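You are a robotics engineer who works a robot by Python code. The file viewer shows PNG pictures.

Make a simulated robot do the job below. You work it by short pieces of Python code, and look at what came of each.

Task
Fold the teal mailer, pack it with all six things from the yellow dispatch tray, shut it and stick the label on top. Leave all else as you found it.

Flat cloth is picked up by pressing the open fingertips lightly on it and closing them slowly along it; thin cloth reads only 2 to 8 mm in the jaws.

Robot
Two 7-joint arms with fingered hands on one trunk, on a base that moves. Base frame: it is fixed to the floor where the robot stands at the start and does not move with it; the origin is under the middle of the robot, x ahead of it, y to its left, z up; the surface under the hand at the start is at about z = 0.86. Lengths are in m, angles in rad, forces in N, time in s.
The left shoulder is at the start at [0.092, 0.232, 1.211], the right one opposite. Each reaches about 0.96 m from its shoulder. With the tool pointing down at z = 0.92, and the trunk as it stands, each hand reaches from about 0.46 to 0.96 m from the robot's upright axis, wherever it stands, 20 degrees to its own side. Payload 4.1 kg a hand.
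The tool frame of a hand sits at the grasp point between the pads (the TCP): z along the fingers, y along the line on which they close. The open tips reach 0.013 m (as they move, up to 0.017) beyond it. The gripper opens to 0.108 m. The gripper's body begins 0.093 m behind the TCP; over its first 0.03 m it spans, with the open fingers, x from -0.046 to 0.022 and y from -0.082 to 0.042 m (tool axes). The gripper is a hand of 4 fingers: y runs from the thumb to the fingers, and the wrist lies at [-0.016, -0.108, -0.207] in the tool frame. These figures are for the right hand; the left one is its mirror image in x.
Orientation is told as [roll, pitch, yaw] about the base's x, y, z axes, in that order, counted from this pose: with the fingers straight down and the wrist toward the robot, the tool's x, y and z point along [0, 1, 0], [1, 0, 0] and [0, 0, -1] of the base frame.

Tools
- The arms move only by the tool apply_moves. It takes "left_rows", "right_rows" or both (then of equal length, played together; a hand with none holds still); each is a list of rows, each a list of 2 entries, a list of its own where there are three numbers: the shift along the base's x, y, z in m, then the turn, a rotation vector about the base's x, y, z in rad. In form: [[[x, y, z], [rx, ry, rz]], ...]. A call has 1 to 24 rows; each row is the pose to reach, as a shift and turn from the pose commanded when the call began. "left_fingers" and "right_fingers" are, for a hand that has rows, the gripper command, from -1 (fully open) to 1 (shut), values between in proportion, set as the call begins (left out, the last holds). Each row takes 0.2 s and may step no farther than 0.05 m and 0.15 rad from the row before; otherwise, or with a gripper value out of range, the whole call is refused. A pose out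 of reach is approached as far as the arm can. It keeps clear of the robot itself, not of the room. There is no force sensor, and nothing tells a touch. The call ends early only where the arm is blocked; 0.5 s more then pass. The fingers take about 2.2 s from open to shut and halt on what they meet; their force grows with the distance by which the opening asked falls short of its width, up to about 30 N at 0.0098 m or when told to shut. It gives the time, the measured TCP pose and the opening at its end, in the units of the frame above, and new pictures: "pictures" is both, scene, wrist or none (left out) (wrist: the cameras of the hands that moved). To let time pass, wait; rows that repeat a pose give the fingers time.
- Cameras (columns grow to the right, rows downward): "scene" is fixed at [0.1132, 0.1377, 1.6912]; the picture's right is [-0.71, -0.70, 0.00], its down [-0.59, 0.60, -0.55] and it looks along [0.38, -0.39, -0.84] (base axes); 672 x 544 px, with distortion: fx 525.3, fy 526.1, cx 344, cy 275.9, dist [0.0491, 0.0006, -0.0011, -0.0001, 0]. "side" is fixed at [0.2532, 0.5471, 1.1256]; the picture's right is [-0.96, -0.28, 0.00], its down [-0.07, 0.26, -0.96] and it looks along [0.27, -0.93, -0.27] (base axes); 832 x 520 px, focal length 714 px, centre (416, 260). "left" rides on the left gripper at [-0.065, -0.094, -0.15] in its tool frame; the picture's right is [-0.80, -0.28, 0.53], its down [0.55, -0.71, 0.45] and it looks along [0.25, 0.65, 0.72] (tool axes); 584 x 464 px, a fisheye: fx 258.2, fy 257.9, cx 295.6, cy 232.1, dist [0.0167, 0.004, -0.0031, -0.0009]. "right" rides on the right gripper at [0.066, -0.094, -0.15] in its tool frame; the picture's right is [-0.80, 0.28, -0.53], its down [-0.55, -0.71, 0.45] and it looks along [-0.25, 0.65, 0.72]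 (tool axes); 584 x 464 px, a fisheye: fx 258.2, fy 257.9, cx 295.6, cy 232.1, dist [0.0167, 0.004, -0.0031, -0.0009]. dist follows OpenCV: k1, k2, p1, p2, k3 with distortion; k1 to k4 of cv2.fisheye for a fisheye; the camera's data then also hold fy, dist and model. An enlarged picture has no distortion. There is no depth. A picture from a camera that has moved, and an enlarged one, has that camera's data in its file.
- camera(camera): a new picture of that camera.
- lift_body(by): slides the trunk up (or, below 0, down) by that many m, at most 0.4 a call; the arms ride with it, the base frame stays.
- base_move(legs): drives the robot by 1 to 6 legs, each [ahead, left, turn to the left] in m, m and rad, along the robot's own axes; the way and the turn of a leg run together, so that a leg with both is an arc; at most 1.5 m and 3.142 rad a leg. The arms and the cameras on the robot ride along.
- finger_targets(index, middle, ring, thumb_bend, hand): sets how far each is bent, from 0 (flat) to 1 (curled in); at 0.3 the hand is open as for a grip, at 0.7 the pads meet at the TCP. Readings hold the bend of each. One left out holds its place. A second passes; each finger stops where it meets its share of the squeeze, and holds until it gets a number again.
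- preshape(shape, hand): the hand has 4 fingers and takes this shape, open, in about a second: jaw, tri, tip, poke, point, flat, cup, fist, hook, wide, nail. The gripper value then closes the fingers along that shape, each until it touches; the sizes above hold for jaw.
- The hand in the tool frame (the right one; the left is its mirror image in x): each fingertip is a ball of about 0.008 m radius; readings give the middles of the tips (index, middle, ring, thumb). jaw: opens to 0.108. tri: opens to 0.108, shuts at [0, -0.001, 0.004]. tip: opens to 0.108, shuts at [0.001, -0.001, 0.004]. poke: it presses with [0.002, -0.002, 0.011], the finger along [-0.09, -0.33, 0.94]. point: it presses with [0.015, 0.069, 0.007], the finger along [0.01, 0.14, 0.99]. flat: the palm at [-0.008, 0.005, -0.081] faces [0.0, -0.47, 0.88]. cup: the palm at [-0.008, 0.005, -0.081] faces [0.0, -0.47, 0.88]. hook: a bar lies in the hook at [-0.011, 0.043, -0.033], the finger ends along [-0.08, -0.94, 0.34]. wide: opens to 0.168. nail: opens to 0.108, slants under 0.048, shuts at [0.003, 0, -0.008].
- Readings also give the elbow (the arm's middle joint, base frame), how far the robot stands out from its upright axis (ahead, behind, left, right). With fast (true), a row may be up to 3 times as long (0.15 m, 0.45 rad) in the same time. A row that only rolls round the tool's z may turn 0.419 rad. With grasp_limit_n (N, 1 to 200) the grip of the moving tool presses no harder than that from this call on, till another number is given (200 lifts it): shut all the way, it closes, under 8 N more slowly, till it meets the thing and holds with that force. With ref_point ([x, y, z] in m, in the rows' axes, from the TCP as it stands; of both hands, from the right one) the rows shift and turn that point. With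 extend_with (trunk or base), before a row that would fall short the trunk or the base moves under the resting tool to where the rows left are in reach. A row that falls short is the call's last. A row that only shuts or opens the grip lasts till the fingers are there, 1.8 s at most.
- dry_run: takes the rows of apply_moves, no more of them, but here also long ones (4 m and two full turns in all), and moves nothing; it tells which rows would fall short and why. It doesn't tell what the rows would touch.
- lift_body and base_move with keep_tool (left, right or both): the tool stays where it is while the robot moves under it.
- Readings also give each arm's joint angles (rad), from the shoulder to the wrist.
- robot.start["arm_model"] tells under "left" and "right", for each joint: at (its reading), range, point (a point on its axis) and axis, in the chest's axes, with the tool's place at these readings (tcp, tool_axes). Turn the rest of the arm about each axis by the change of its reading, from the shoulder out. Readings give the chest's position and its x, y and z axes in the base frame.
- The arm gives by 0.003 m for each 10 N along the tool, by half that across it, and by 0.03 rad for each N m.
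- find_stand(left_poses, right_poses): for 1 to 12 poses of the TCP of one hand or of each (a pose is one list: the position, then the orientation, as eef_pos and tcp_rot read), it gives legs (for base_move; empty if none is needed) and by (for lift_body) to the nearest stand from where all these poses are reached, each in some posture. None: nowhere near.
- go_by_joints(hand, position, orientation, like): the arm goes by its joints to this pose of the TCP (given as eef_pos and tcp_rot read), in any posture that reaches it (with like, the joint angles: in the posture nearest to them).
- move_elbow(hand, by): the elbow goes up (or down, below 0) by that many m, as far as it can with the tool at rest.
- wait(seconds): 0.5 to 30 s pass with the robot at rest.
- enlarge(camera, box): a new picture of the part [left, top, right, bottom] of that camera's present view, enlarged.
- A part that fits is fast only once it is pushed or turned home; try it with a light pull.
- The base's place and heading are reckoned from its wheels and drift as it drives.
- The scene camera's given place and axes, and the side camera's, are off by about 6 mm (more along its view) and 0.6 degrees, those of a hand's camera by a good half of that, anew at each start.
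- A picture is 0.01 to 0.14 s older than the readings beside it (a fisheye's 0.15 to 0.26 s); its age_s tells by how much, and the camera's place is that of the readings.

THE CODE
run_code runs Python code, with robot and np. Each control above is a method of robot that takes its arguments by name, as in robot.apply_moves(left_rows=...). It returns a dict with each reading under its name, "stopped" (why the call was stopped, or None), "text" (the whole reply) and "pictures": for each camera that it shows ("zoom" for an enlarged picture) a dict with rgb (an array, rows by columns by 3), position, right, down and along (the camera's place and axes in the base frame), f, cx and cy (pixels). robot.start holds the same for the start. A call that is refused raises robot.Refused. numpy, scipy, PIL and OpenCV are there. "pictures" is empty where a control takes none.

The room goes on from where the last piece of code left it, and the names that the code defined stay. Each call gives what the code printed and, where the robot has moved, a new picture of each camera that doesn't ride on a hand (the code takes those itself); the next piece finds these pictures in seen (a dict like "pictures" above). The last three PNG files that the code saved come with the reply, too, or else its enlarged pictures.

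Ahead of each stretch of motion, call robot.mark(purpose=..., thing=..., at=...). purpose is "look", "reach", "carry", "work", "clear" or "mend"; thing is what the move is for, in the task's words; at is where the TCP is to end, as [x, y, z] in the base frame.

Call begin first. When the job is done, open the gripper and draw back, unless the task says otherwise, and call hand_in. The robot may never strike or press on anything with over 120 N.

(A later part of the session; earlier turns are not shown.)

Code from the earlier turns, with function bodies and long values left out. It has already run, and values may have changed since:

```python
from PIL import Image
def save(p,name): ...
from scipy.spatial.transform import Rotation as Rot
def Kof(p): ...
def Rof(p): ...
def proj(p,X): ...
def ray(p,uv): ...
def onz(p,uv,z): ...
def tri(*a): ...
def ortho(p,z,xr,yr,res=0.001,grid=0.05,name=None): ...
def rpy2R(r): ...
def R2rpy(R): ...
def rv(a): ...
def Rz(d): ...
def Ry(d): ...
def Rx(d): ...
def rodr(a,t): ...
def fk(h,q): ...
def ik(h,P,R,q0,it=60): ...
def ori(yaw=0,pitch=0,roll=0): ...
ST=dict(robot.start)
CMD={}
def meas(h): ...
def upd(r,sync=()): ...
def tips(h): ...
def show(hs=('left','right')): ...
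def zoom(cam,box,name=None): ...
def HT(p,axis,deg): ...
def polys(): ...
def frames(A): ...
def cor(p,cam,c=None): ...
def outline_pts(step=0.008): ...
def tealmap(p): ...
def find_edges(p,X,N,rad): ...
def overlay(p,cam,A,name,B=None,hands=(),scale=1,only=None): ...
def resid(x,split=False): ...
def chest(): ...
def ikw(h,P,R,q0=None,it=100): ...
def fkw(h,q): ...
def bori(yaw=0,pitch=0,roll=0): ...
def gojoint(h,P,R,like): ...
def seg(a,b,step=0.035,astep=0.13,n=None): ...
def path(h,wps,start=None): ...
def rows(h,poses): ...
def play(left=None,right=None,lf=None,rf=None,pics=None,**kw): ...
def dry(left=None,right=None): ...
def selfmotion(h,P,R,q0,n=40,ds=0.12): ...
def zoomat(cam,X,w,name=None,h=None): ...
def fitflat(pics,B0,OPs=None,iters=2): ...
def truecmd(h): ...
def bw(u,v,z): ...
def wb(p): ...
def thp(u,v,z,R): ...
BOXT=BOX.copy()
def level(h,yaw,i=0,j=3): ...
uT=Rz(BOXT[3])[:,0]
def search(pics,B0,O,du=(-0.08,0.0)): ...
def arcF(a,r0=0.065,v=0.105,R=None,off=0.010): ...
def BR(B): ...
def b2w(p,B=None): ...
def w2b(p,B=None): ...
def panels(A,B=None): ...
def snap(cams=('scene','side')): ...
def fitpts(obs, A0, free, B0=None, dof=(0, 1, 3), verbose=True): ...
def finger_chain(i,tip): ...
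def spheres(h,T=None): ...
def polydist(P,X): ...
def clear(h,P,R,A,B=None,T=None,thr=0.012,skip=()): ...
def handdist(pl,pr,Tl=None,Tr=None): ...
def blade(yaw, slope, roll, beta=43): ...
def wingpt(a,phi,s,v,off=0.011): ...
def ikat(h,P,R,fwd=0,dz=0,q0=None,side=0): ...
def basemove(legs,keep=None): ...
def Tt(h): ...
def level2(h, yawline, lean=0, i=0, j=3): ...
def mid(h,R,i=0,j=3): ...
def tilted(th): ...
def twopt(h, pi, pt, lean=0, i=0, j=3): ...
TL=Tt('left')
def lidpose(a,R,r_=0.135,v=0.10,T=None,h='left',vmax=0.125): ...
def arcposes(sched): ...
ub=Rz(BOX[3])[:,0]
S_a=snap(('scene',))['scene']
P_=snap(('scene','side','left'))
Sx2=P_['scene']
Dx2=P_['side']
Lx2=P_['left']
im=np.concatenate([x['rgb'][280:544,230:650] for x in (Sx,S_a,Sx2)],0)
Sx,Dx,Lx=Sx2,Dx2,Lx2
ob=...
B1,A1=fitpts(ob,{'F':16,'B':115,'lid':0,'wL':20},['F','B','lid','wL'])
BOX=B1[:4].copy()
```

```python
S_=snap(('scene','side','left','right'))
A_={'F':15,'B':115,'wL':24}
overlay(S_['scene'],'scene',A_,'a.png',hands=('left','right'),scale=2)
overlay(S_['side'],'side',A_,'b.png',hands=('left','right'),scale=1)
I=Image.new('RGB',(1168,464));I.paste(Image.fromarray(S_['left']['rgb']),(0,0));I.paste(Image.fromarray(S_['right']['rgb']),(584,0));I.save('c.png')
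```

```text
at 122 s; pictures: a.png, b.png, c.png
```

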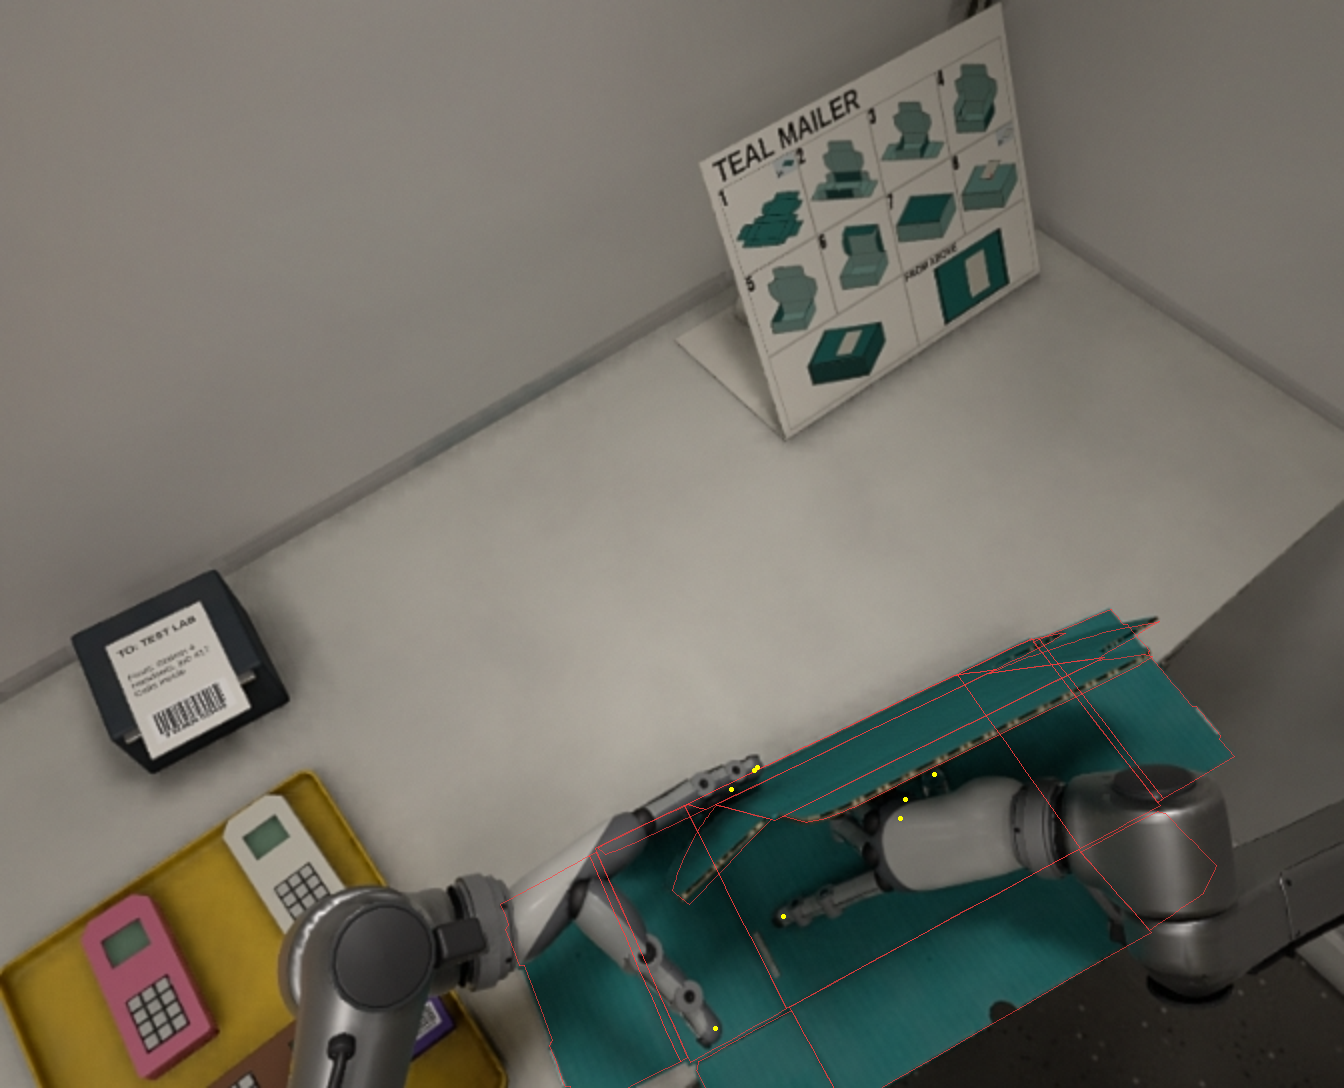

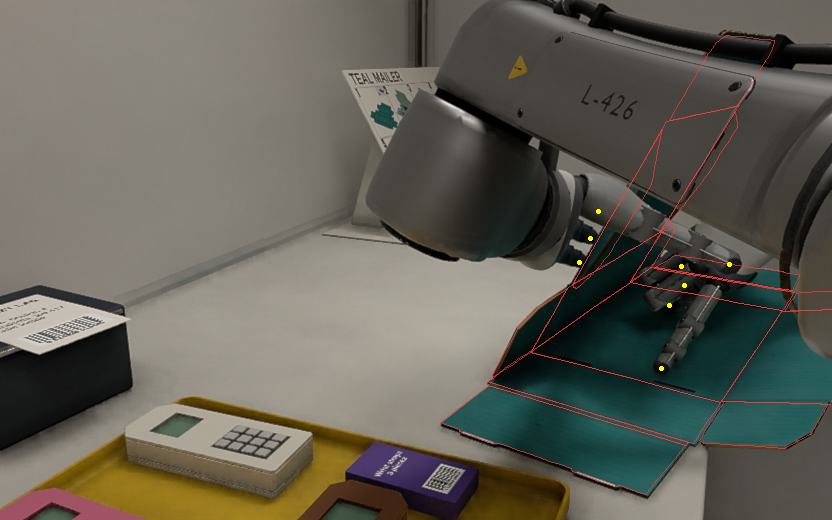

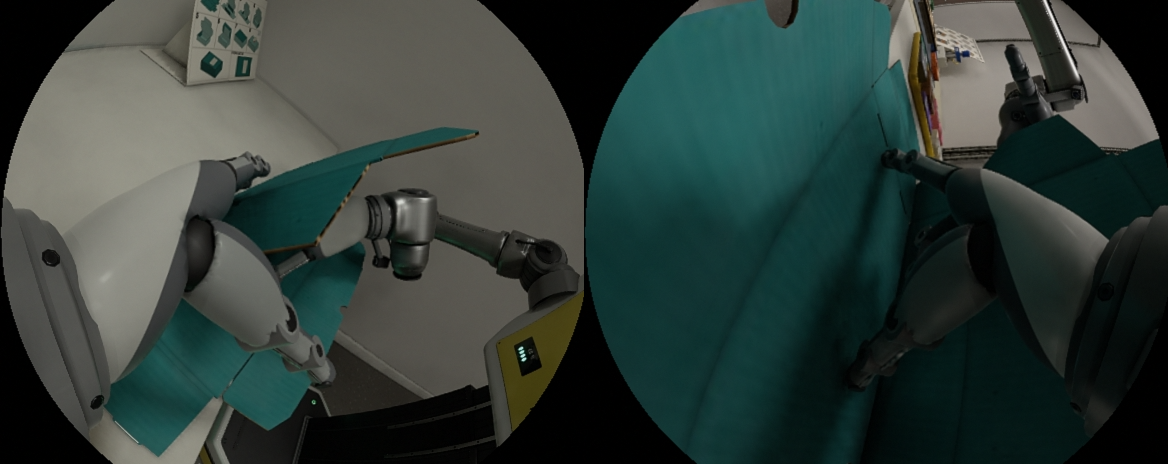

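```python
import time
BOX0=BOX.copy()
D=uT*0.062 if len(np.atleast_1d(uT))==3 else None
print(uT,D,TL)
def withbox(B,f):
    global BOX
    o=BOX;BOX=B
    try: return f()
    finally: BOX=o
Lp=[];Rp=[];q=None;n=14
for k in range(1,n+1):
    t=k/n;Bk=BOX0.copy();Bk[:2]+=D[:2]*t
    def f():
        R=blade(-88,20+22*t,-84+22*t);P=lidpose(113,R,r_=0.112+0.023*t,v=0.105-0.015*t)
        return P,R
    P,R=withbox(Bk,f);Lp.append((P,R))
    Pr=CMD['right'][0]+D*t*1.2+[0,0,0.003*min(1,k/2)];Rp.append((Pr,CMD['right'][1]))
    q,e,m,pts=ikat('left',P,R,q0=q)
    if k%2==0 or k==1: print(k,P.round(3),round(e,3),round(m,2),w2b(pts[3],BOXT).round(2),clear('left',P,R,{'F':15,'B':113,'wL':24},B=Bk,T=TL,thr=0.006),'|',clear('right',*Rp[-1],{'F':15,'B':113,'wL':24},B=Bk,thr=0.02))
print(CMD['left'][0])
dry(Lp,Rp)
```

```text
[ 0.9911 -0.1332 -0.    ] [ 0.0614 -0.0083 -0.    ] [[-0.0121  0.1037 -0.0267]
 [ 0.0118  0.1142 -0.0214]
 [ 0.0363  0.1049 -0.0261]
 [ 0.0071 -0.0608  0.0018]]
1 [ 0.213 -0.003  0.997] 0.0 0.57 [-0.37  0.52  0.14] wL/ringT:3 lid/ringT:3 | base/thT:-5 base/idxT:-4 base/idx3:-3 table/idxT:-7
2 [ 0.216 -0.004  0.997] 0.0 0.57 [-0.36  0.52  0.15] wL/ringT:3 lid/ringT:3 | base/idxT:-5 base/thT:-4 base/idx3:-1 table/idxT:-6
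4 [ 0.222 -0.005  0.998] 0.0 0.58 [-0.35  0.53  0.17] wL/ringT:3 lid/ringT:3 | base/idxT:-5 base/thT:-4 base/idx3:-1 table/idxT:-6
6 [ 0.229 -0.006  0.999] 0.0 0.58 [-0.34  0.53  0.19] wL/ringT:3 lid/ringT:3 | base/idxT:-5 base/thT:-4 base/idx3:-1 table/idxT:-6
8 [ 0.235 -0.007  1.   ] 0.0 0.59 [-0.34  0.52  0.2 ] wL/ringT:3 lid/ringT:3 lid/idxT:4 lid/midT:5 | base/idxT:-5 base/thT:-4 base/idx3:-1 table/idxT:-6
10 [ 0.244 -0.008  1.002] 0.0 0.59 [-0.33  0.52  0.22] wL/ringT:5 lid/idxT:3 lid/ringT:4 lid/midT:5 | base/idxT:-5 base/thT:-4 base/idx3:-1 table/idxT:-6
12 [ 0.254 -0.01   1.005] 0.0 0.58 [-0.32  0.51  0.24] lid/idxT:3 | base/idxT:-5 base/thT:-4 base/idx3:-1 table/idxT:-6
14 [ 0.264 -0.011  1.009] 0.0 0.57 [-0.31  0.51  0.26] lid/idxT:3 | base/idxT:-5 base/thT:-4 base/idx3:-1 table/idxT:-6
[ 0.2029 -0.0047  0.9945]
every row is in reach
left fingertips at the last pose, as now bent (base frame): [[0.315, -0.107, 1.015], [0.331, -0.107, 0.994], [0.347, -0.089, 0.984], [0.244, 0.046, 1.015]]
right fingertips at the last pose, as now bent (base frame): [[0.278, -0.072, 0.863], [0.257, -0.174, 0.911], [0.261, -0.182, 0.929], [0.263, -0.242, 0.869]]
at 122 s; pictures: scene, side
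```

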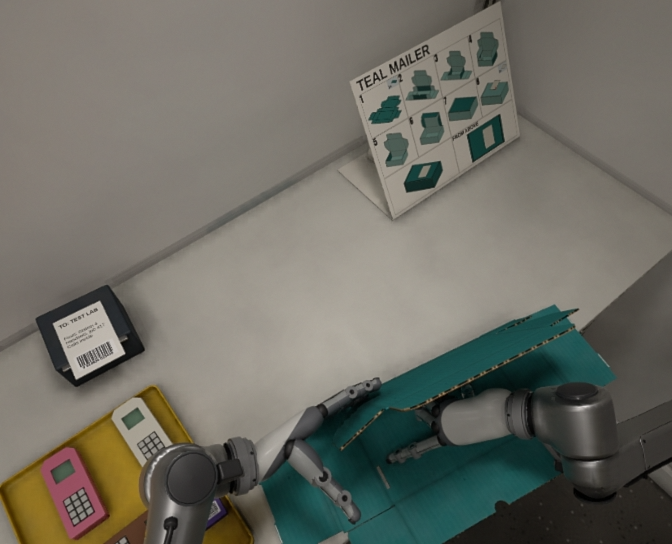

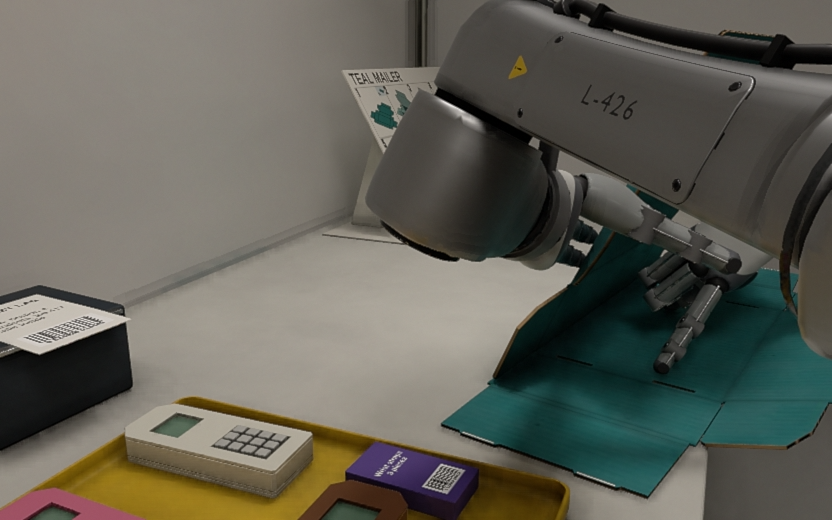

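```python
robot.mark(purpose='work',thing='teal mailer',at=[float(a) for a in Rp[-1][0]])
r=play(Lp,Rp);show()
for h in('left','right'):print(h,wb(tips(h)).round(3))
Bk=BOX0.copy();Bk[:2]+=D[:2]
S_=snap(('scene','side'))
overlay(S_['scene'],'scene',{'F':15,'B':113,'wL':24},'a.png',B=Bk,hands=('left','right'),scale=2)
overlay(S_['side'],'side',{'F':15,'B':113,'wL':24},'b.png',B=Bk,hands=('left','right'),scale=2)
```

```text
left pos [0.2652, -0.0115, 1.0088] rot [-42.2  11.6 -66.4] open 0.1539 fingers [0.0, 0.0, 0.0, 0.3] q [1.258, 0.723, -0.942, 1.415, 2.065, -1.342, 0.131] elbow [0.1161, 0.3547, 1.151]
   err mm [ 0.8 -0.4  0.1] deg [-0.1  0.1  0.2]
right pos [0.2817, -0.1763, 0.8708] rot [-41.3  -4.8  67.3] open 0.1547 fingers [0.0, 0.93, 0.95, 0.31] q [0.618, 0.787, -0.929, 2.053, 0.333, -0.874, -0.124] elbow [-0.1097, -0.4879, 0.9744]
   err mm [-1.8  3.4  3.8] deg [ 2.  -0.1  0.9]
left [[ 0.094  0.097  0.156]
 [ 0.109  0.102  0.134]
 [ 0.116  0.125  0.124]
 [-0.025  0.217  0.155]]
right [[ 0.038  0.118  0.008]
 [ 0.059  0.014  0.055]
 [ 0.066  0.008  0.072]
 [ 0.089 -0.044  0.011]]
at 126 s; pictures: scene, side, a.png, b.png
```

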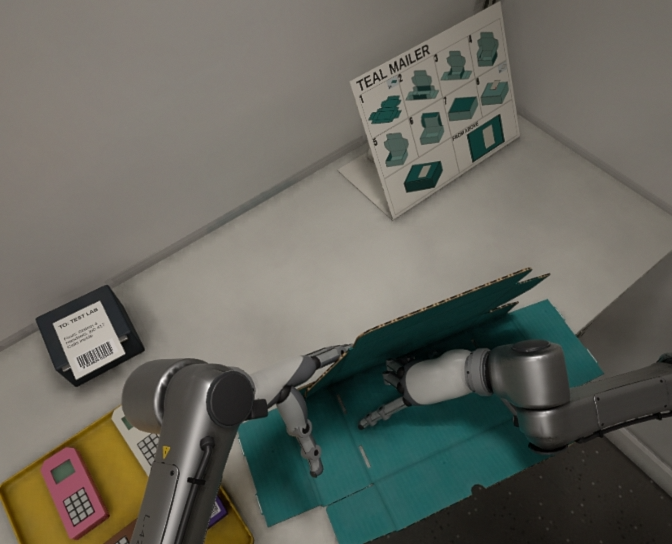

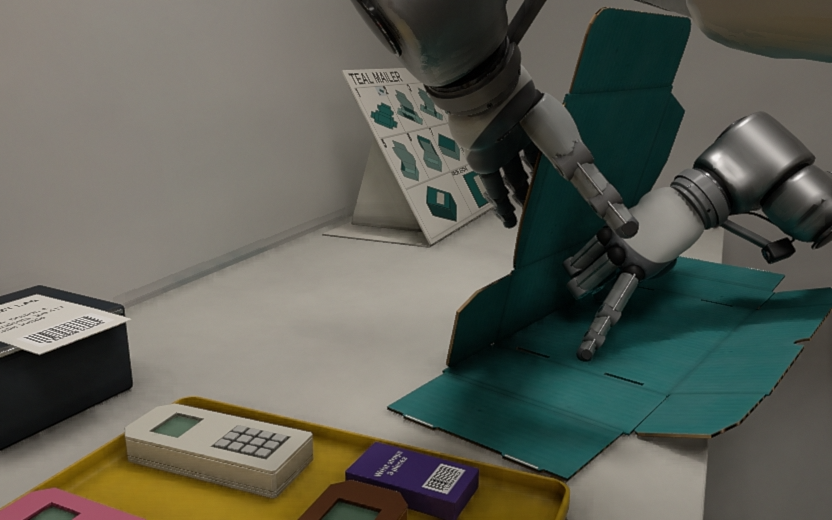

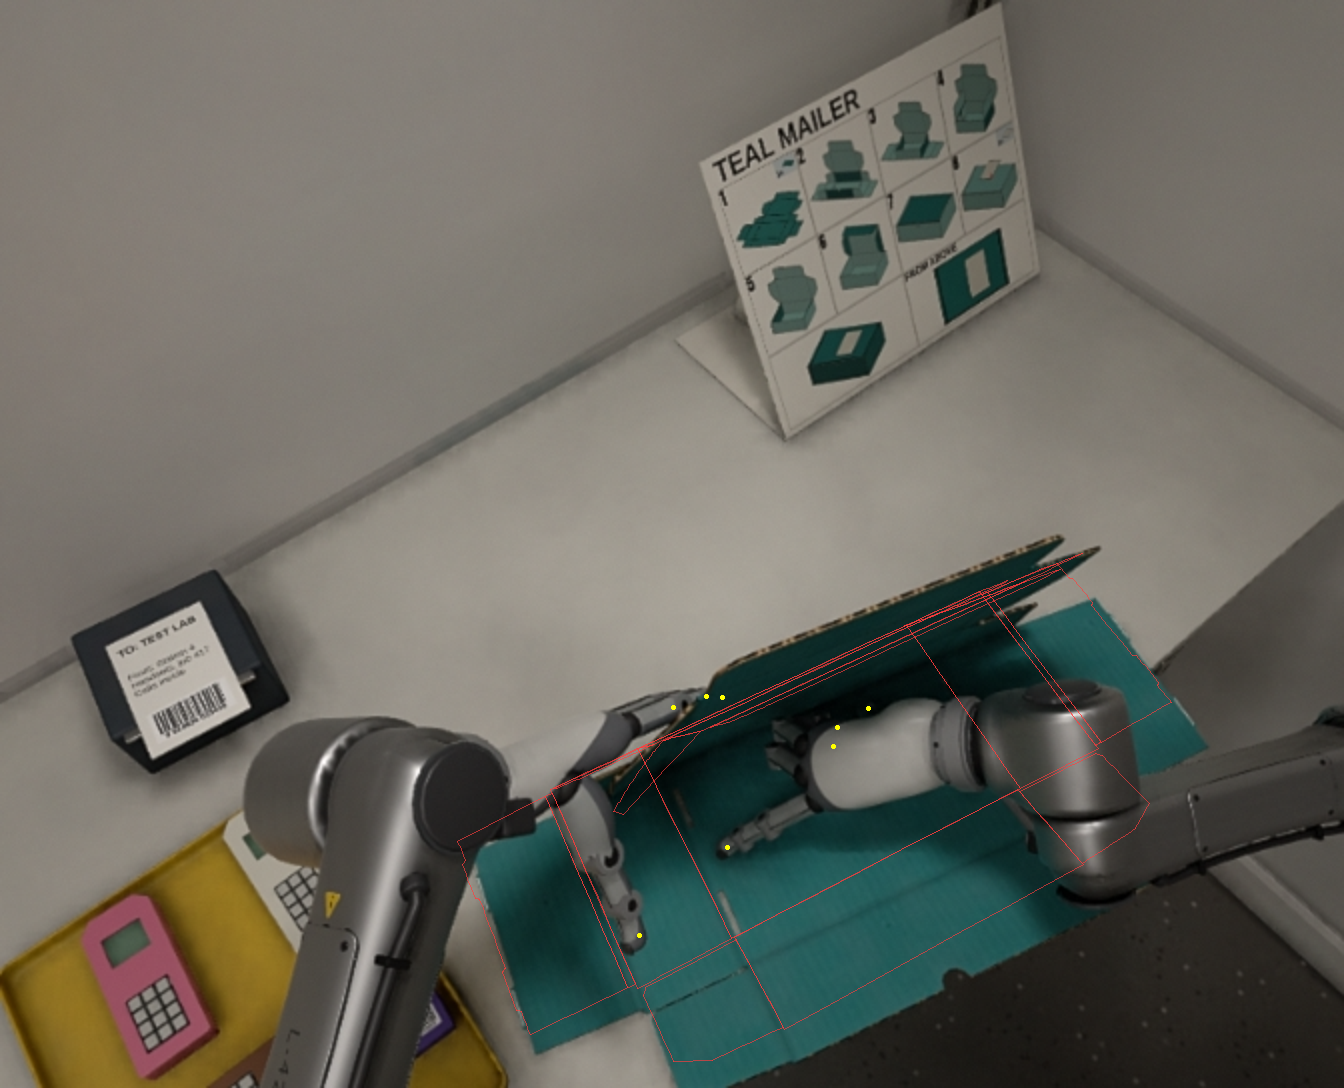

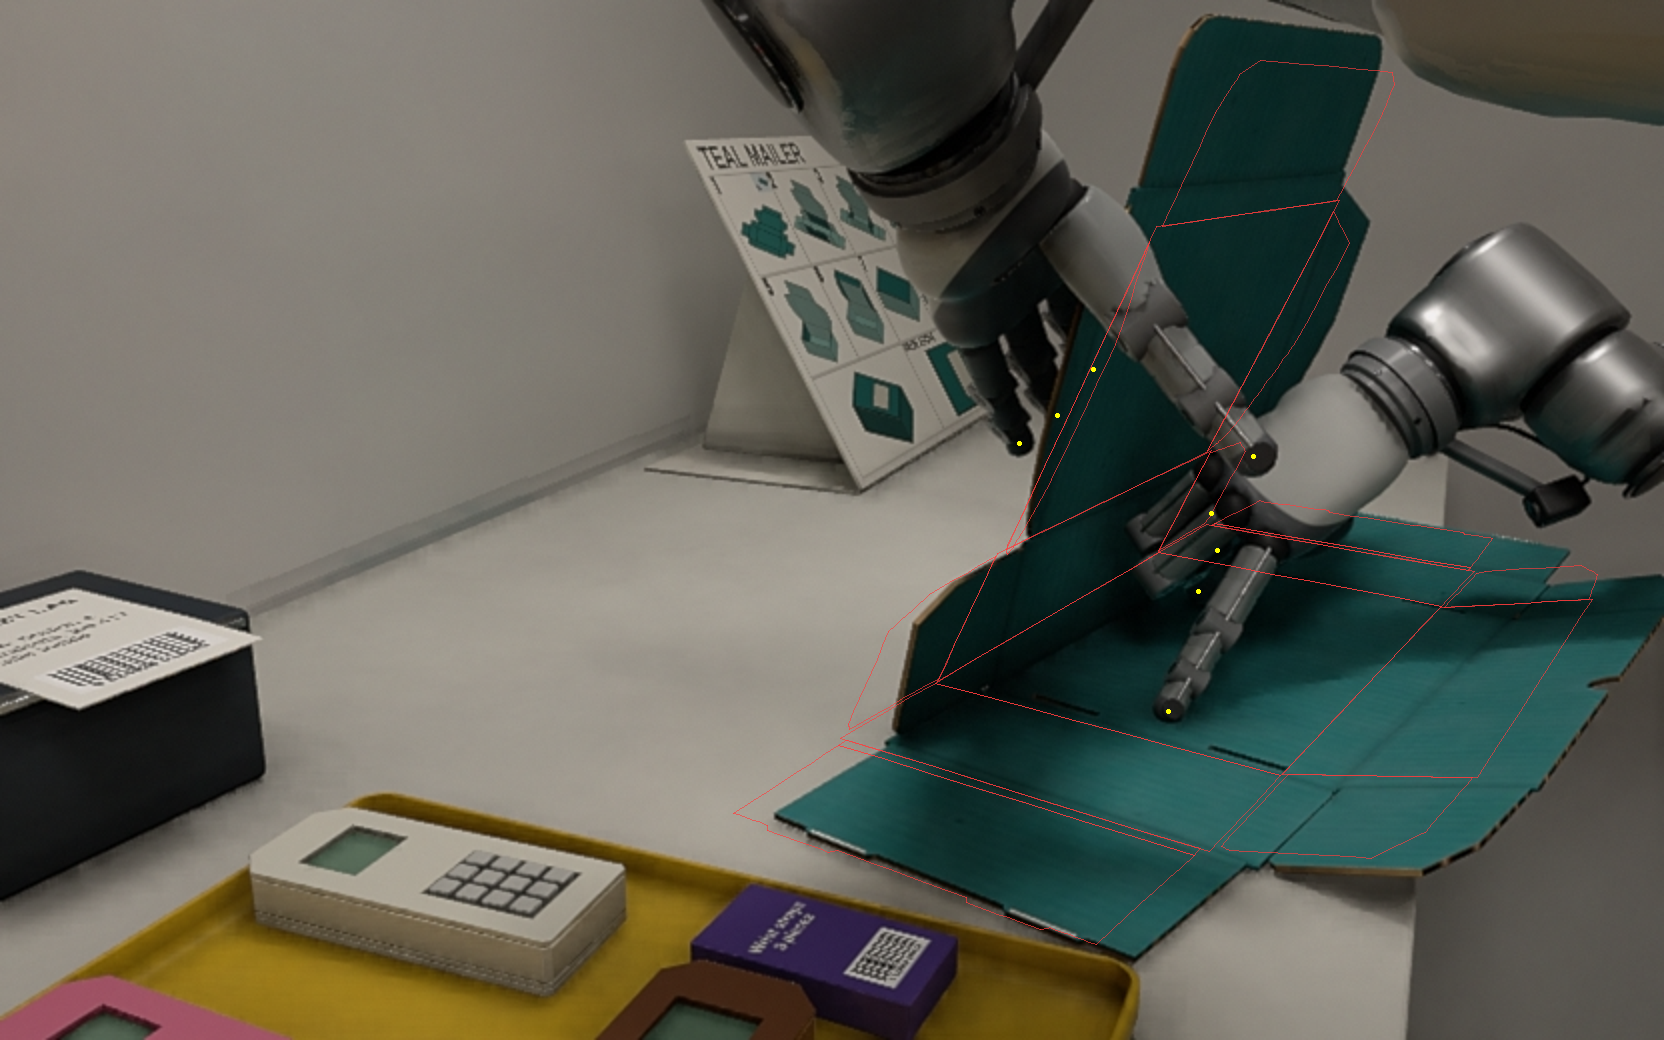

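```python
h2=lambda x,y:(x/2-0.5,y/2-0.5)
sc,sd=S_['scene'],S_['side']
obs=[(sd,'side','iL',10,h2(777,817)),(sd,'side','iL',1,h2(1135,956)),(sc,'scene','iL',1,h2(536,1053)),(sc,'scene','iR',10,h2(1095,599)),(sc,'scene','iR',1,h2(1208,746)),
 (sc,'scene','wR',1,h2(1099,548)),(sd,'side','wR',1,h2(1369,220)),(sd,'side','eBL',2,h2(897,733)),(sd,'side','eBL',3,h2(912,622)),(sd,'side','eFL',3,h2(1422,872)),(sd,'side','lid',2,h2(1131,190))]
Bn,An=fitpts(obs,{'F':15,'B':100,'wL':24},['B','F'],B0=Bk)
BOX=Bn[:4].copy();print(w2b(np.r_[BOX[:2],0.86],BOXT),BOX[3]-BOXT[3])
for h in('left','right'):print(h,wb(tips(h)).round(3),clear(h,*meas(h),An,thr=0.02))
overlay(sd,'side',An,'b.png',hands=('left','right'),scale=2)
```

```text
[  0.2268  -0.1685   0.8648 -22.8872   0.       0.    ] {'F': 17.1, 'B': 103.3, 'wL': 24.0} [-0.6 -0.8  0.1  0.8  0.7  0.2  0.2 -0.3 -0.   0.7  0.5  0.2 -1.3  1.6 -1.6 -2.   1.9  0.7  0.1 -0.  -0.5  1.2]
[-0.1299  0.014  -0.0048] -15.230564541967173
left [[ 0.058  0.091  0.156]
 [ 0.073  0.097  0.134]
 [ 0.079  0.12   0.124]
 [-0.067  0.204  0.155]] wL/idx2:12 wL/idx1:13 wL/ringT:14 lid/idxT:1 lid/idx3:6 lid/idx2:9
right [[ 0.001  0.109  0.008]
 [ 0.027  0.007  0.055]
 [ 0.035  0.001  0.072]
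 [ 0.061 -0.05   0.011]] base/idxT:-5 base/thT:-2 base/idx3:5 B/ring1:13 B/ring2:13 B/thT:14 oL/idxT:16 lid/ring1:15 lid/ring2:15 lid/ring3:18 table/idxT:0
at 126 s; pictures: b.png
```

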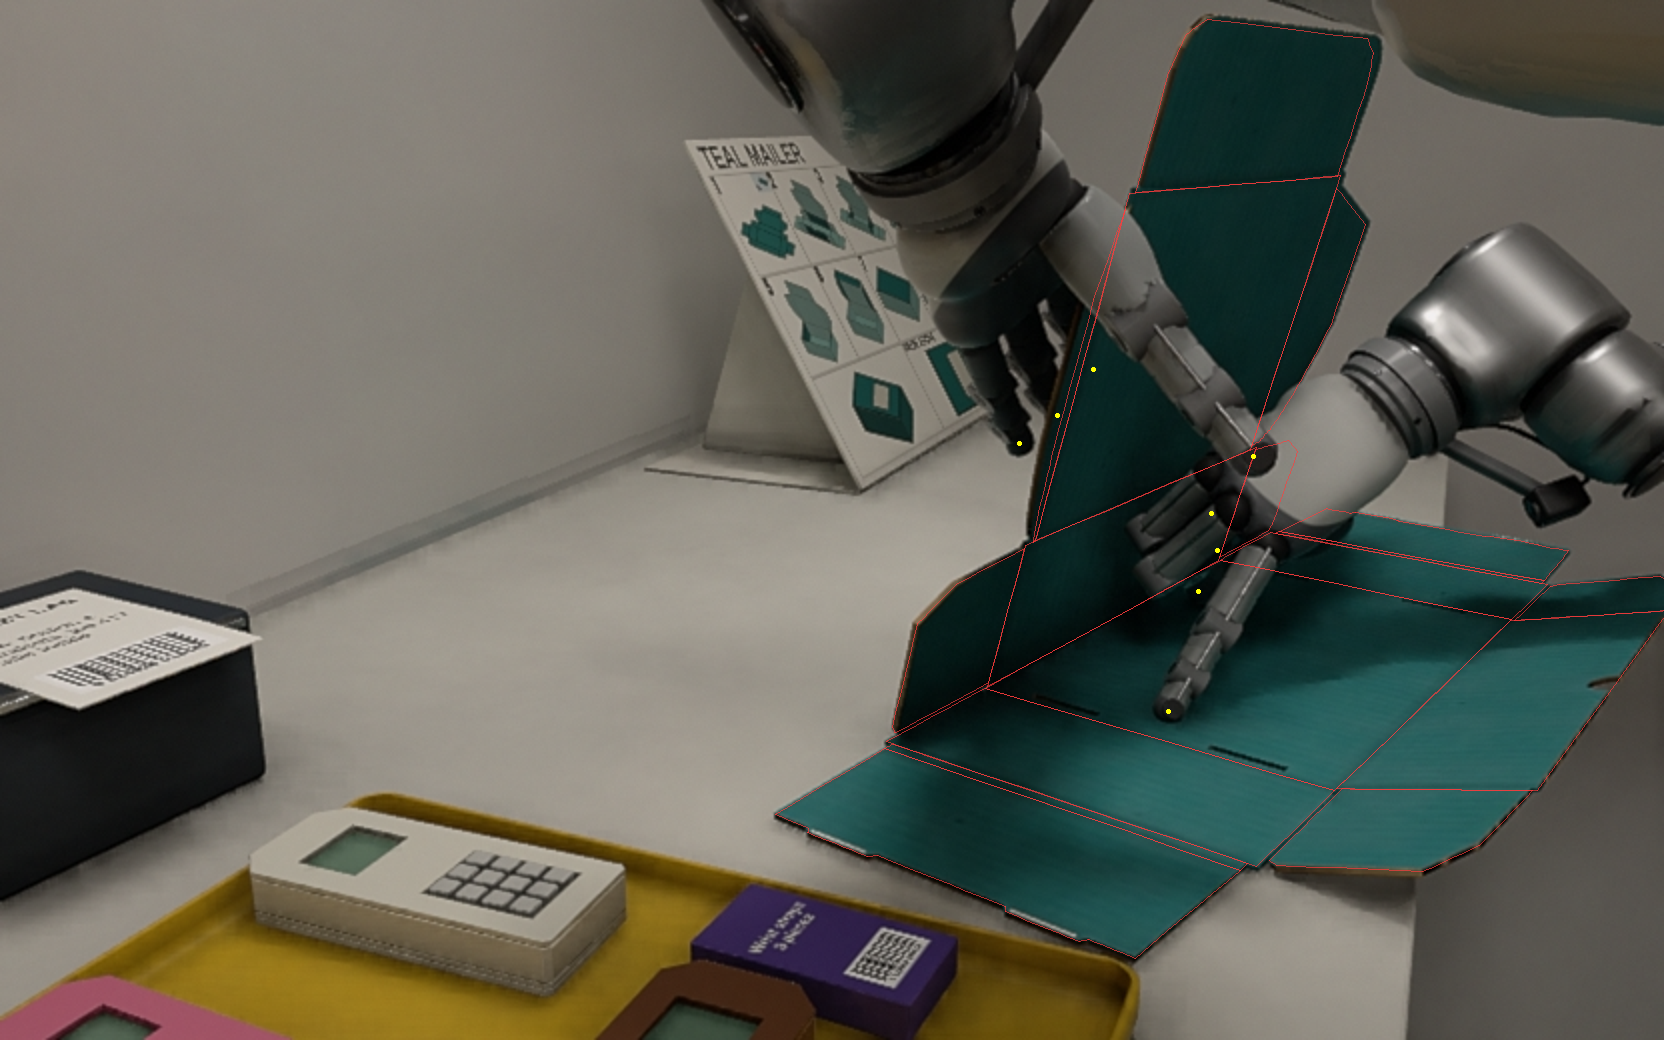

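```python
ub,vb=Rz(BOX[3])[:,0],Rz(BOX[3])[:,1]
BOX0=BOX.copy();Bt=BOX.copy();Bt[:2]+=ub[:2]*0.03
print(w2b(np.r_[Bt[:2],.86],BOXT))
sched=[(97,-86,40,-72,0.088,0.135),(110,-86,43,-62,0.088,0.135),(125,-86,47,-50,0.088,0.135),(140,-84,52,-36,0.088,0.135),(155,-82,57,-22,0.088,0.135),(168,-80,60,-10,0.088,0.135),(176,-80,62,-4,0.088,0.135)]
arc=withbox(Bt,lambda:arcposes(sched))
print(withbox(Bt,lambda:[wb(P+TL@R.T).round(3) for P,R in arc[::3]]))
print(Tt('right'),ST['right_fingertips'])
```

```text
[-0.1009  0.0061 -0.0048]
97 [0.0873 0.088  0.1393] 0.0 0.5 elbow [-0.29  0.45  0.27] wL/palm:4 wL/idx1:6 lid/idxT:3
110 [0.055  0.088  0.1357] 0.0 0.55 elbow [-0.3   0.49  0.27] lid/idxT:3
125 [0.0199 0.088  0.1222] 0.0 0.62 elbow [-0.31  0.51  0.28] lid/idxT:2
140 [-0.01    0.088   0.0998] 0.0 0.7 elbow [-0.32  0.54  0.29] lid/idxT:2 lid/midT:4
155 [-0.0327  0.088   0.07  ] 0.0 0.76 elbow [-0.32  0.54  0.29] lid/midT:2 lid/idxT:3
168 [-0.0448  0.088   0.0418] 0.0 0.74 elbow [-0.32  0.54  0.29] lid/midT:1 lid/idxT:6
176 [-0.0489  0.088   0.0234] 0.0 0.74 elbow [-0.32  0.54  0.29] lid/midT:1
[array([[ 0.076,  0.082,  0.163],
       [ 0.087,  0.088,  0.139],
       [ 0.09 ,  0.111,  0.127],
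       [-0.058,  0.182,  0.174]]), array([[-0.031,  0.084,  0.115],
       [-0.01 ,  0.088,  0.1  ],
       [ 0.006,  0.109,  0.097],
       [-0.114,  0.23 ,  0.111]]), array([[-0.074,  0.091,  0.032],
       [-0.049,  0.088,  0.023],
       [-0.027,  0.101,  0.03 ],
       [-0.094,  0.257,  0.047]])]
[[ 0.0463  0.0942 -0.0264]
 [-0.0098 -0.0037 -0.051 ]
 [-0.027  -0.0078 -0.0595]
 [-0.0086 -0.0638  0.0003]] [[0.0463, 0.0942, -0.0264], [-0.0098, -0.0037, -0.051], [-0.027, -0.0078, -0.0595], [-0.0086, -0.0638, 0.0003]]
at 126 s; pictures: none, as the robot has not moved
```

```python
TRh=np.array([[0.009,0.055,0.006],[-0.0098,-0.0037,-0.051],[-0.027,-0.0078,-0.0595],[-0.006,-0.055,0.004]])
def withT(h,T,f):
    o=ST[h+'_fingertips'];ST[h+'_fingertips']=np.array(T).tolist()
    try: return f()
    finally: ST[h+'_fingertips']=o
def chk(h,poses,A,T=None,thr=0.012,every=1,B=None,skip=()):
    q=None
    for i,(P,R) in enumerate(poses):
        q,e,m,pts=ikat(h,P,R,q0=q)
        if i%every==0 or i==len(poses)-1:
            Ai=A(i) if callable(A) else A
            print(i,'e%.3f m%.2f'%(e,m),'elb',w2b(pts[3],BOXT).round(2),clear(h,P,R,Ai,B=B,T=T,thr=thr,skip=skip))
    return q
def plan():
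    for lean in(22,):
        Ph,Rh=withT('right',TRh,lambda:twopt('right',bw(0.070,-0.255,0.0102),bw(-0.036,-0.25,0.0102),lean))
        print(lean,np.degrees(R2rpy(Rh)).round(1),wb(Ph+Rh@np.array([0.066,-0.096,-0.158])).round(3))
        for a in(97,125,140,155,175): print(a,clear('right',Ph,Rh,{'F':17,'B':a},T=TRh,thr=0.03,skip=('iR','sR')))
    return Ph,Rh
Ph,Rh=withbox(Bt,plan)
print(ikat('right',Ph,Rh)[:3])
```

```text
22 [ 21.9   2.  -33.2] [-0.072 -0.237  0.189]
97 table/idxT:2
125 table/idxT:2
140 table/idxT:2
155 table/idxT:2
175 table/idxT:2
(array([ 0.1442,  1.0946, -0.357 ,  2.1864,  0.5784, -1.1744,  1.4349]), np.float64(2.1185301315049956e-16), np.float64(0.3268391439680163))
at 126 s; pictures: none, as the robot has not moved
```

```python
P0,R0=CMD['right']
P1=P0+ub*0.042+[0,0,0.001]
R1=path('right',[(P1,None,0.006)])
n=len(R1);Ls=[]
for k in range(1,n+1):
    t=k/n;Bk=BOX0.copy();Bk[:2]+=ub[:2]*0.03*max(0,(t*0.042-0.012)/0.03)
    def f():
        R=blade(-88,42-7*t,-62-18*t);return lidpose(103-15*t,R,r_=0.135,v=0.095),R
    Ls.append(withbox(Bk,f))
print('left start',CMD['left'][0].round(3),Ls[0][0].round(3),Ls[-1][0].round(3))
chk('left',Ls[-1:],{'F':17,'B':88,'wL':24},T=TL,B=Bt)
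Rm=Rot.from_matrix(np.array([R0,Rh]));from scipy.spatial.transform import Slerp
sl=Slerp([0,1],Rm)
W=[(P1-ub*0.02+[0,0,0.025],sl(0.03).as_matrix(),0.015),(P1-ub*0.05-vb*0.10+[0,0,0.045],sl(0.35).as_matrix(),0.03,0.13),(Ph+[0,0,0.04]+vb*0.02,sl(0.9).as_matrix(),0.03,0.13),(Ph+[0,0,0.02],Rh,0.02,0.1)]
R2=path('right',W,start=R1[-1]);print(len(R1),len(R2))
chk('right',R2,{'F':17,'B':92},B=Bt,thr=0.02,every=2)
dry(right=R1+R2)
```

```text
left start [ 0.264 -0.011  1.009] [ 0.273 -0.015  1.016] [ 0.319 -0.05   1.028]
0 e0.000 m0.39 elb [-0.28  0.41  0.27] wL/palm:8 wL/idx1:9 wL/idx2:9 lid/idxT:4 lid/idx3:7 lid/idx2:9
8 19
0 e0.000 m0.57 elb [-0.4  -0.34  0.13] base/idxT:-2 base/thT:5 base/idx3:8 B/thT:9 B/ring1:16 B/ring2:16 oL/idxT:18 lid/ring1:18 lid/ring2:18 table/idxT:3
2 e0.000 m0.51 elb [-0.4  -0.35  0.14] base/idxT:18
4 e0.000 m0.42 elb [-0.42 -0.38  0.15] 
6 e0.000 m0.34 elb [-0.44 -0.41  0.18] 
8 e0.000 m0.29 elb [-0.46 -0.43  0.21] 
10 e0.000 m0.27 elb [-0.48 -0.45  0.23] lid/idx3:14 lid/idx2:14 lid/idxT:14
12 e0.000 m0.26 elb [-0.5  -0.46  0.23] B/idxT:14 wR/idx2:1 wR/idx1:4 wR/idx3:7 lid/idx3:-7 lid/idx2:-7 lid/idxT:-6
14 e0.000 m0.26 elb [-0.52 -0.47  0.24] wR/idx2:-7 wR/idx1:-7 wR/idx3:5
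16 e0.000 m0.26 elb [-0.55 -0.48  0.23] 
18 e0.000 m0.30 elb [-0.57 -0.48  0.2 ] 
every row is in reach
right fingertips at the last pose, as now bent (base frame): [[0.269, -0.446, 0.933], [0.153, -0.444, 0.938], [0.139, -0.458, 0.94], [0.113, -0.393, 0.893]]
at 126 s; pictures: scene, side
```

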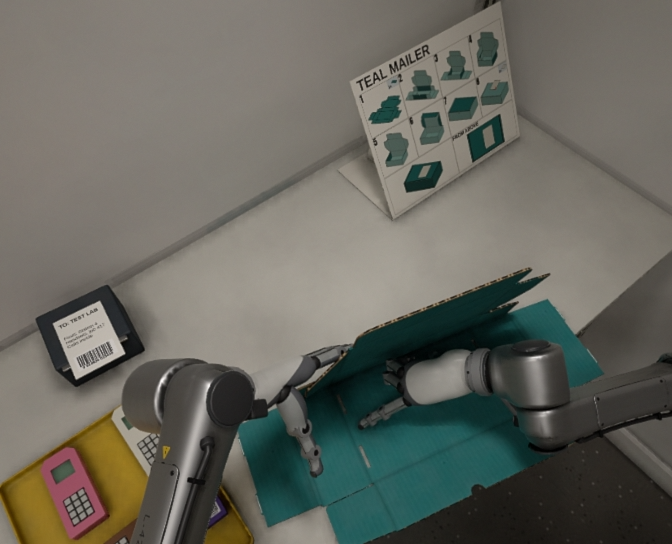

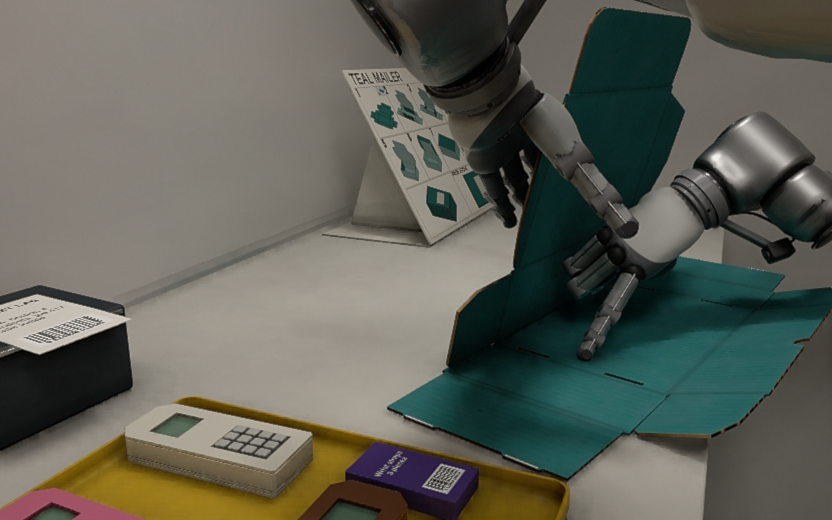

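```python
robot.mark(purpose='work',thing='teal mailer',at=[float(a) for a in P1])
r=play(Ls,R1);show()
S_=snap(('scene','side'))
A_={'F':17,'B':88,'wL':24}
overlay(S_['scene'],'scene',A_,'a.png',B=Bt,hands=('left','right'),scale=2)
overlay(S_['side'],'side',A_,'b.png',B=Bt,hands=('left','right'),scale=2)
```

```text
left pos [0.3192, -0.0495, 1.0264] rot [-57.4  16.6 -62.1] open 0.1532 fingers [0.0, 0.0, 0.0, 0.3] q [1.358, 0.49, -0.88, 0.867, 2.157, -1.524, 0.136] elbow [0.1327, 0.2573, 1.158]
   err mm [-0.2  0.  -2.1] deg [-0.1 -0.   0. ]
right pos [0.3216, -0.1942, 0.8726] rot [-41.4  -4.2  66.6] open 0.1567 fingers [0.0, 0.93, 0.95, 0.31] q [0.677, 0.789, -0.927, 1.939, 0.407, -0.813, -0.171] elbow [-0.0903, -0.4852, 0.9894]
   err mm [-0.6  1.9  4.6] deg [ 1.5 -0.   0.2]
at 128 s; pictures: scene, side, a.png, b.png
```

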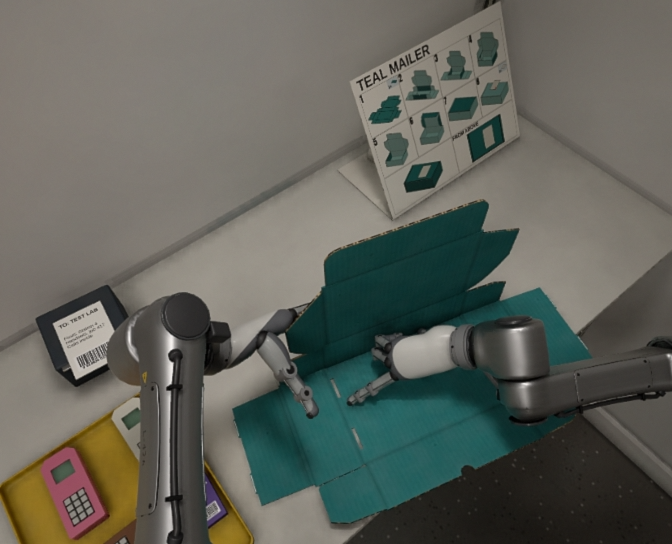

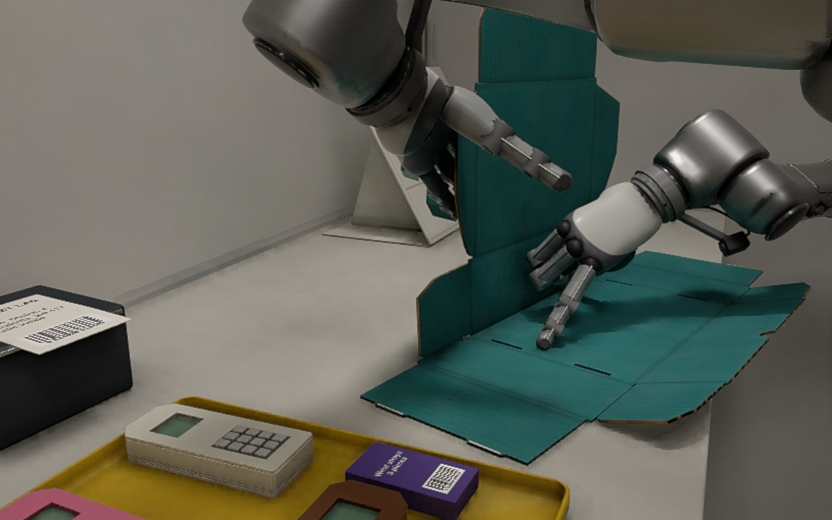

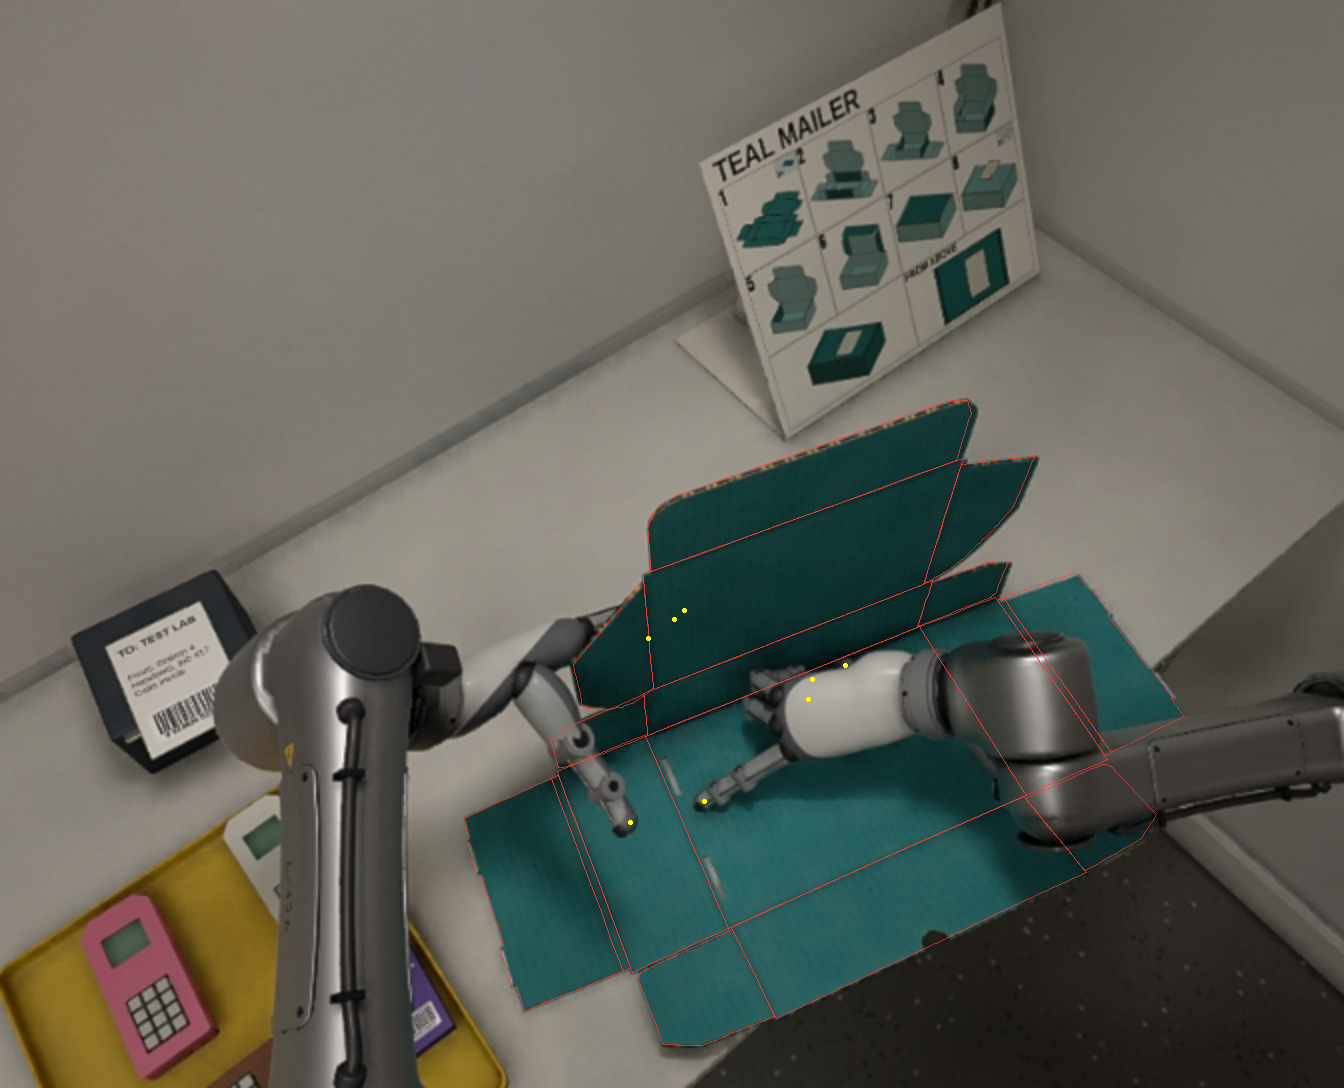

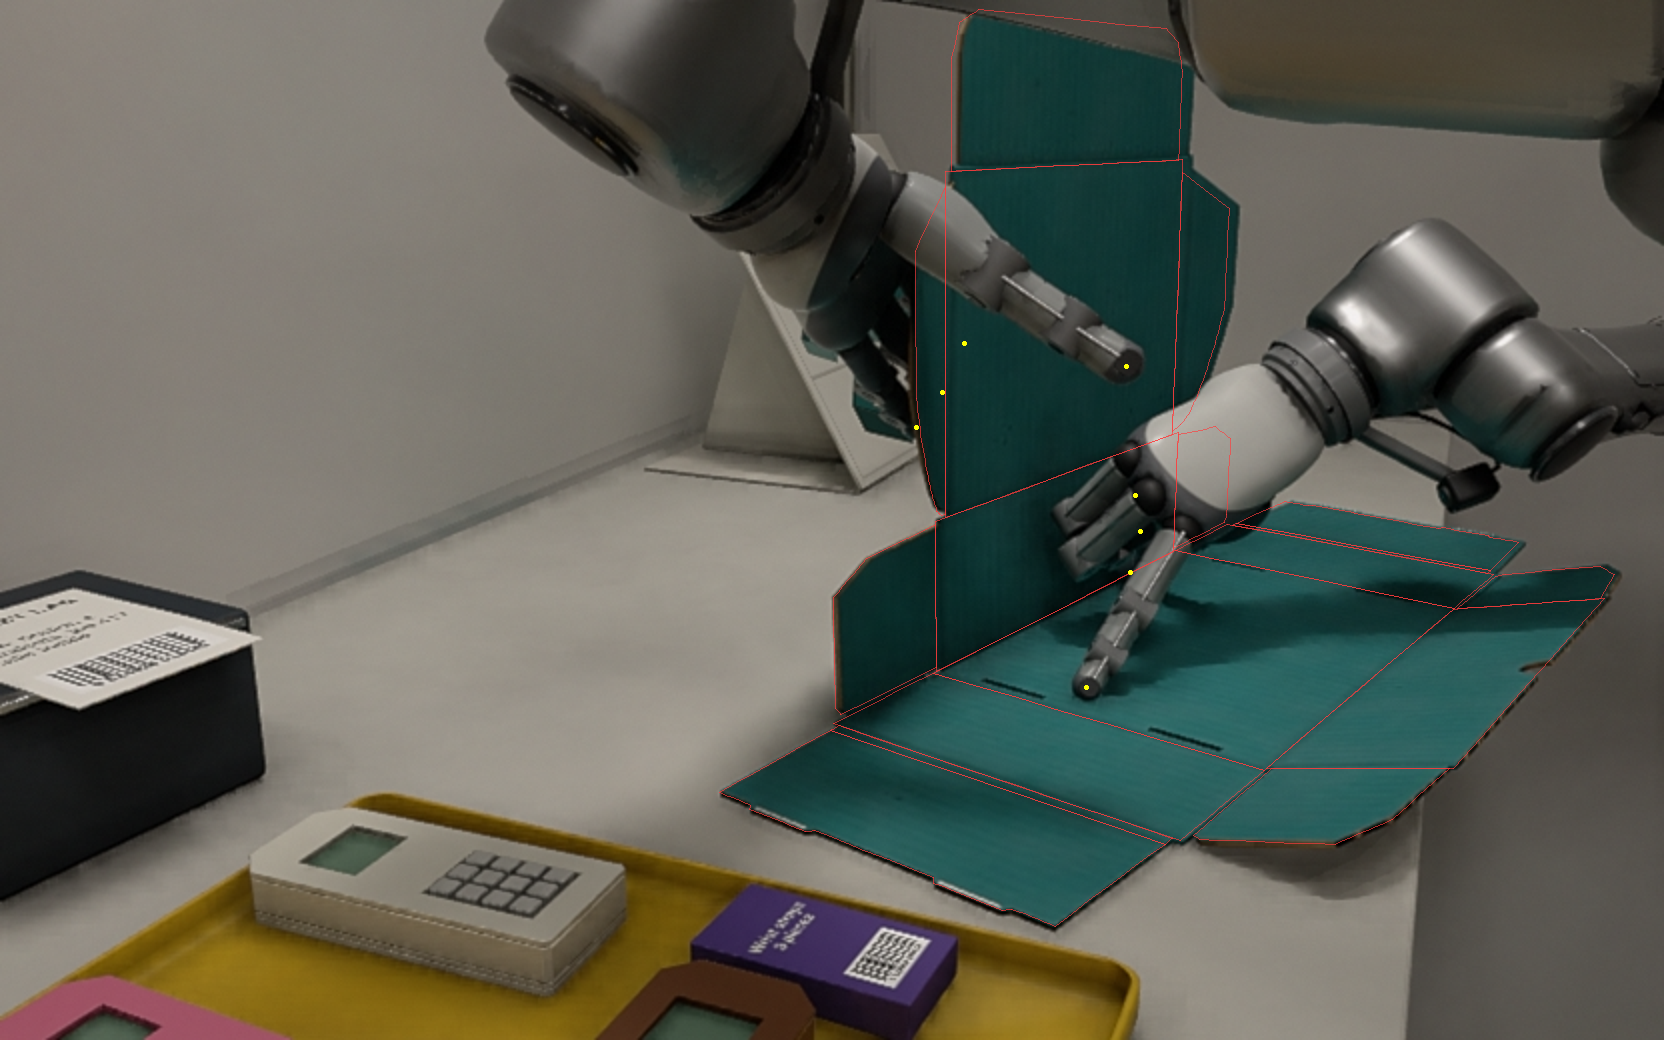

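```python
BOX=Bt.copy()
robot.mark(purpose='reach',thing='teal mailer',at=[float(a) for a in Ph])
play(right=path('right',[(P1-ub*0.025+[0,0,0.03],sl(0.03).as_matrix(),0.015)]))
upd(robot.finger_targets(index=0.35,thumb_bend=0.35,hand='right'));print(Tt('right'),ST['right_bend'])
Ph,Rh=twopt('right',bw(0.070,-0.255,0.0102),bw(-0.036,-0.25,0.0102),22)
sl=Slerp([0,1],Rot.from_matrix(np.array([R0,Rh])))
W=[(P1-ub*0.06-vb*0.11+[0,0,0.045],sl(0.35).as_matrix(),0.035,0.14),(Ph+[0,0,0.04]+vb*0.02-ub*0.02,sl(0.85).as_matrix(),0.035,0.14),(Ph+[0,0,0.018],Rh,0.02,0.14)]
R2=path('right',W)
chk('right',R2,{'F':17,'B':92},thr=0.02,every=2)
```

```text
[[ 0.009   0.0566  0.005 ]
 [-0.0098 -0.0037 -0.051 ]
 [-0.027  -0.0078 -0.0595]
 [-0.0059 -0.0552  0.0026]] [0.34, 0.93, 0.95, 0.37]
0 e0.000 m0.43 elb [-0.41 -0.36  0.13] 
2 e0.000 m0.34 elb [-0.43 -0.4   0.16] 
4 e0.000 m0.26 elb [-0.46 -0.43  0.2 ] 
6 e0.000 m0.24 elb [-0.48 -0.45  0.23] 
8 e0.000 m0.22 elb [-0.5  -0.47  0.24] 
10 e0.000 m0.20 elb [-0.53 -0.48  0.25] 
12 e0.000 m0.20 elb [-0.56 -0.49  0.24] 
14 e0.000 m0.26 elb [-0.56 -0.48  0.21] 
15 e0.000 m0.29 elb [-0.57 -0.48  0.2 ] iR/idxT:15 iR/thT:15
at 131 s; pictures: scene, side
```

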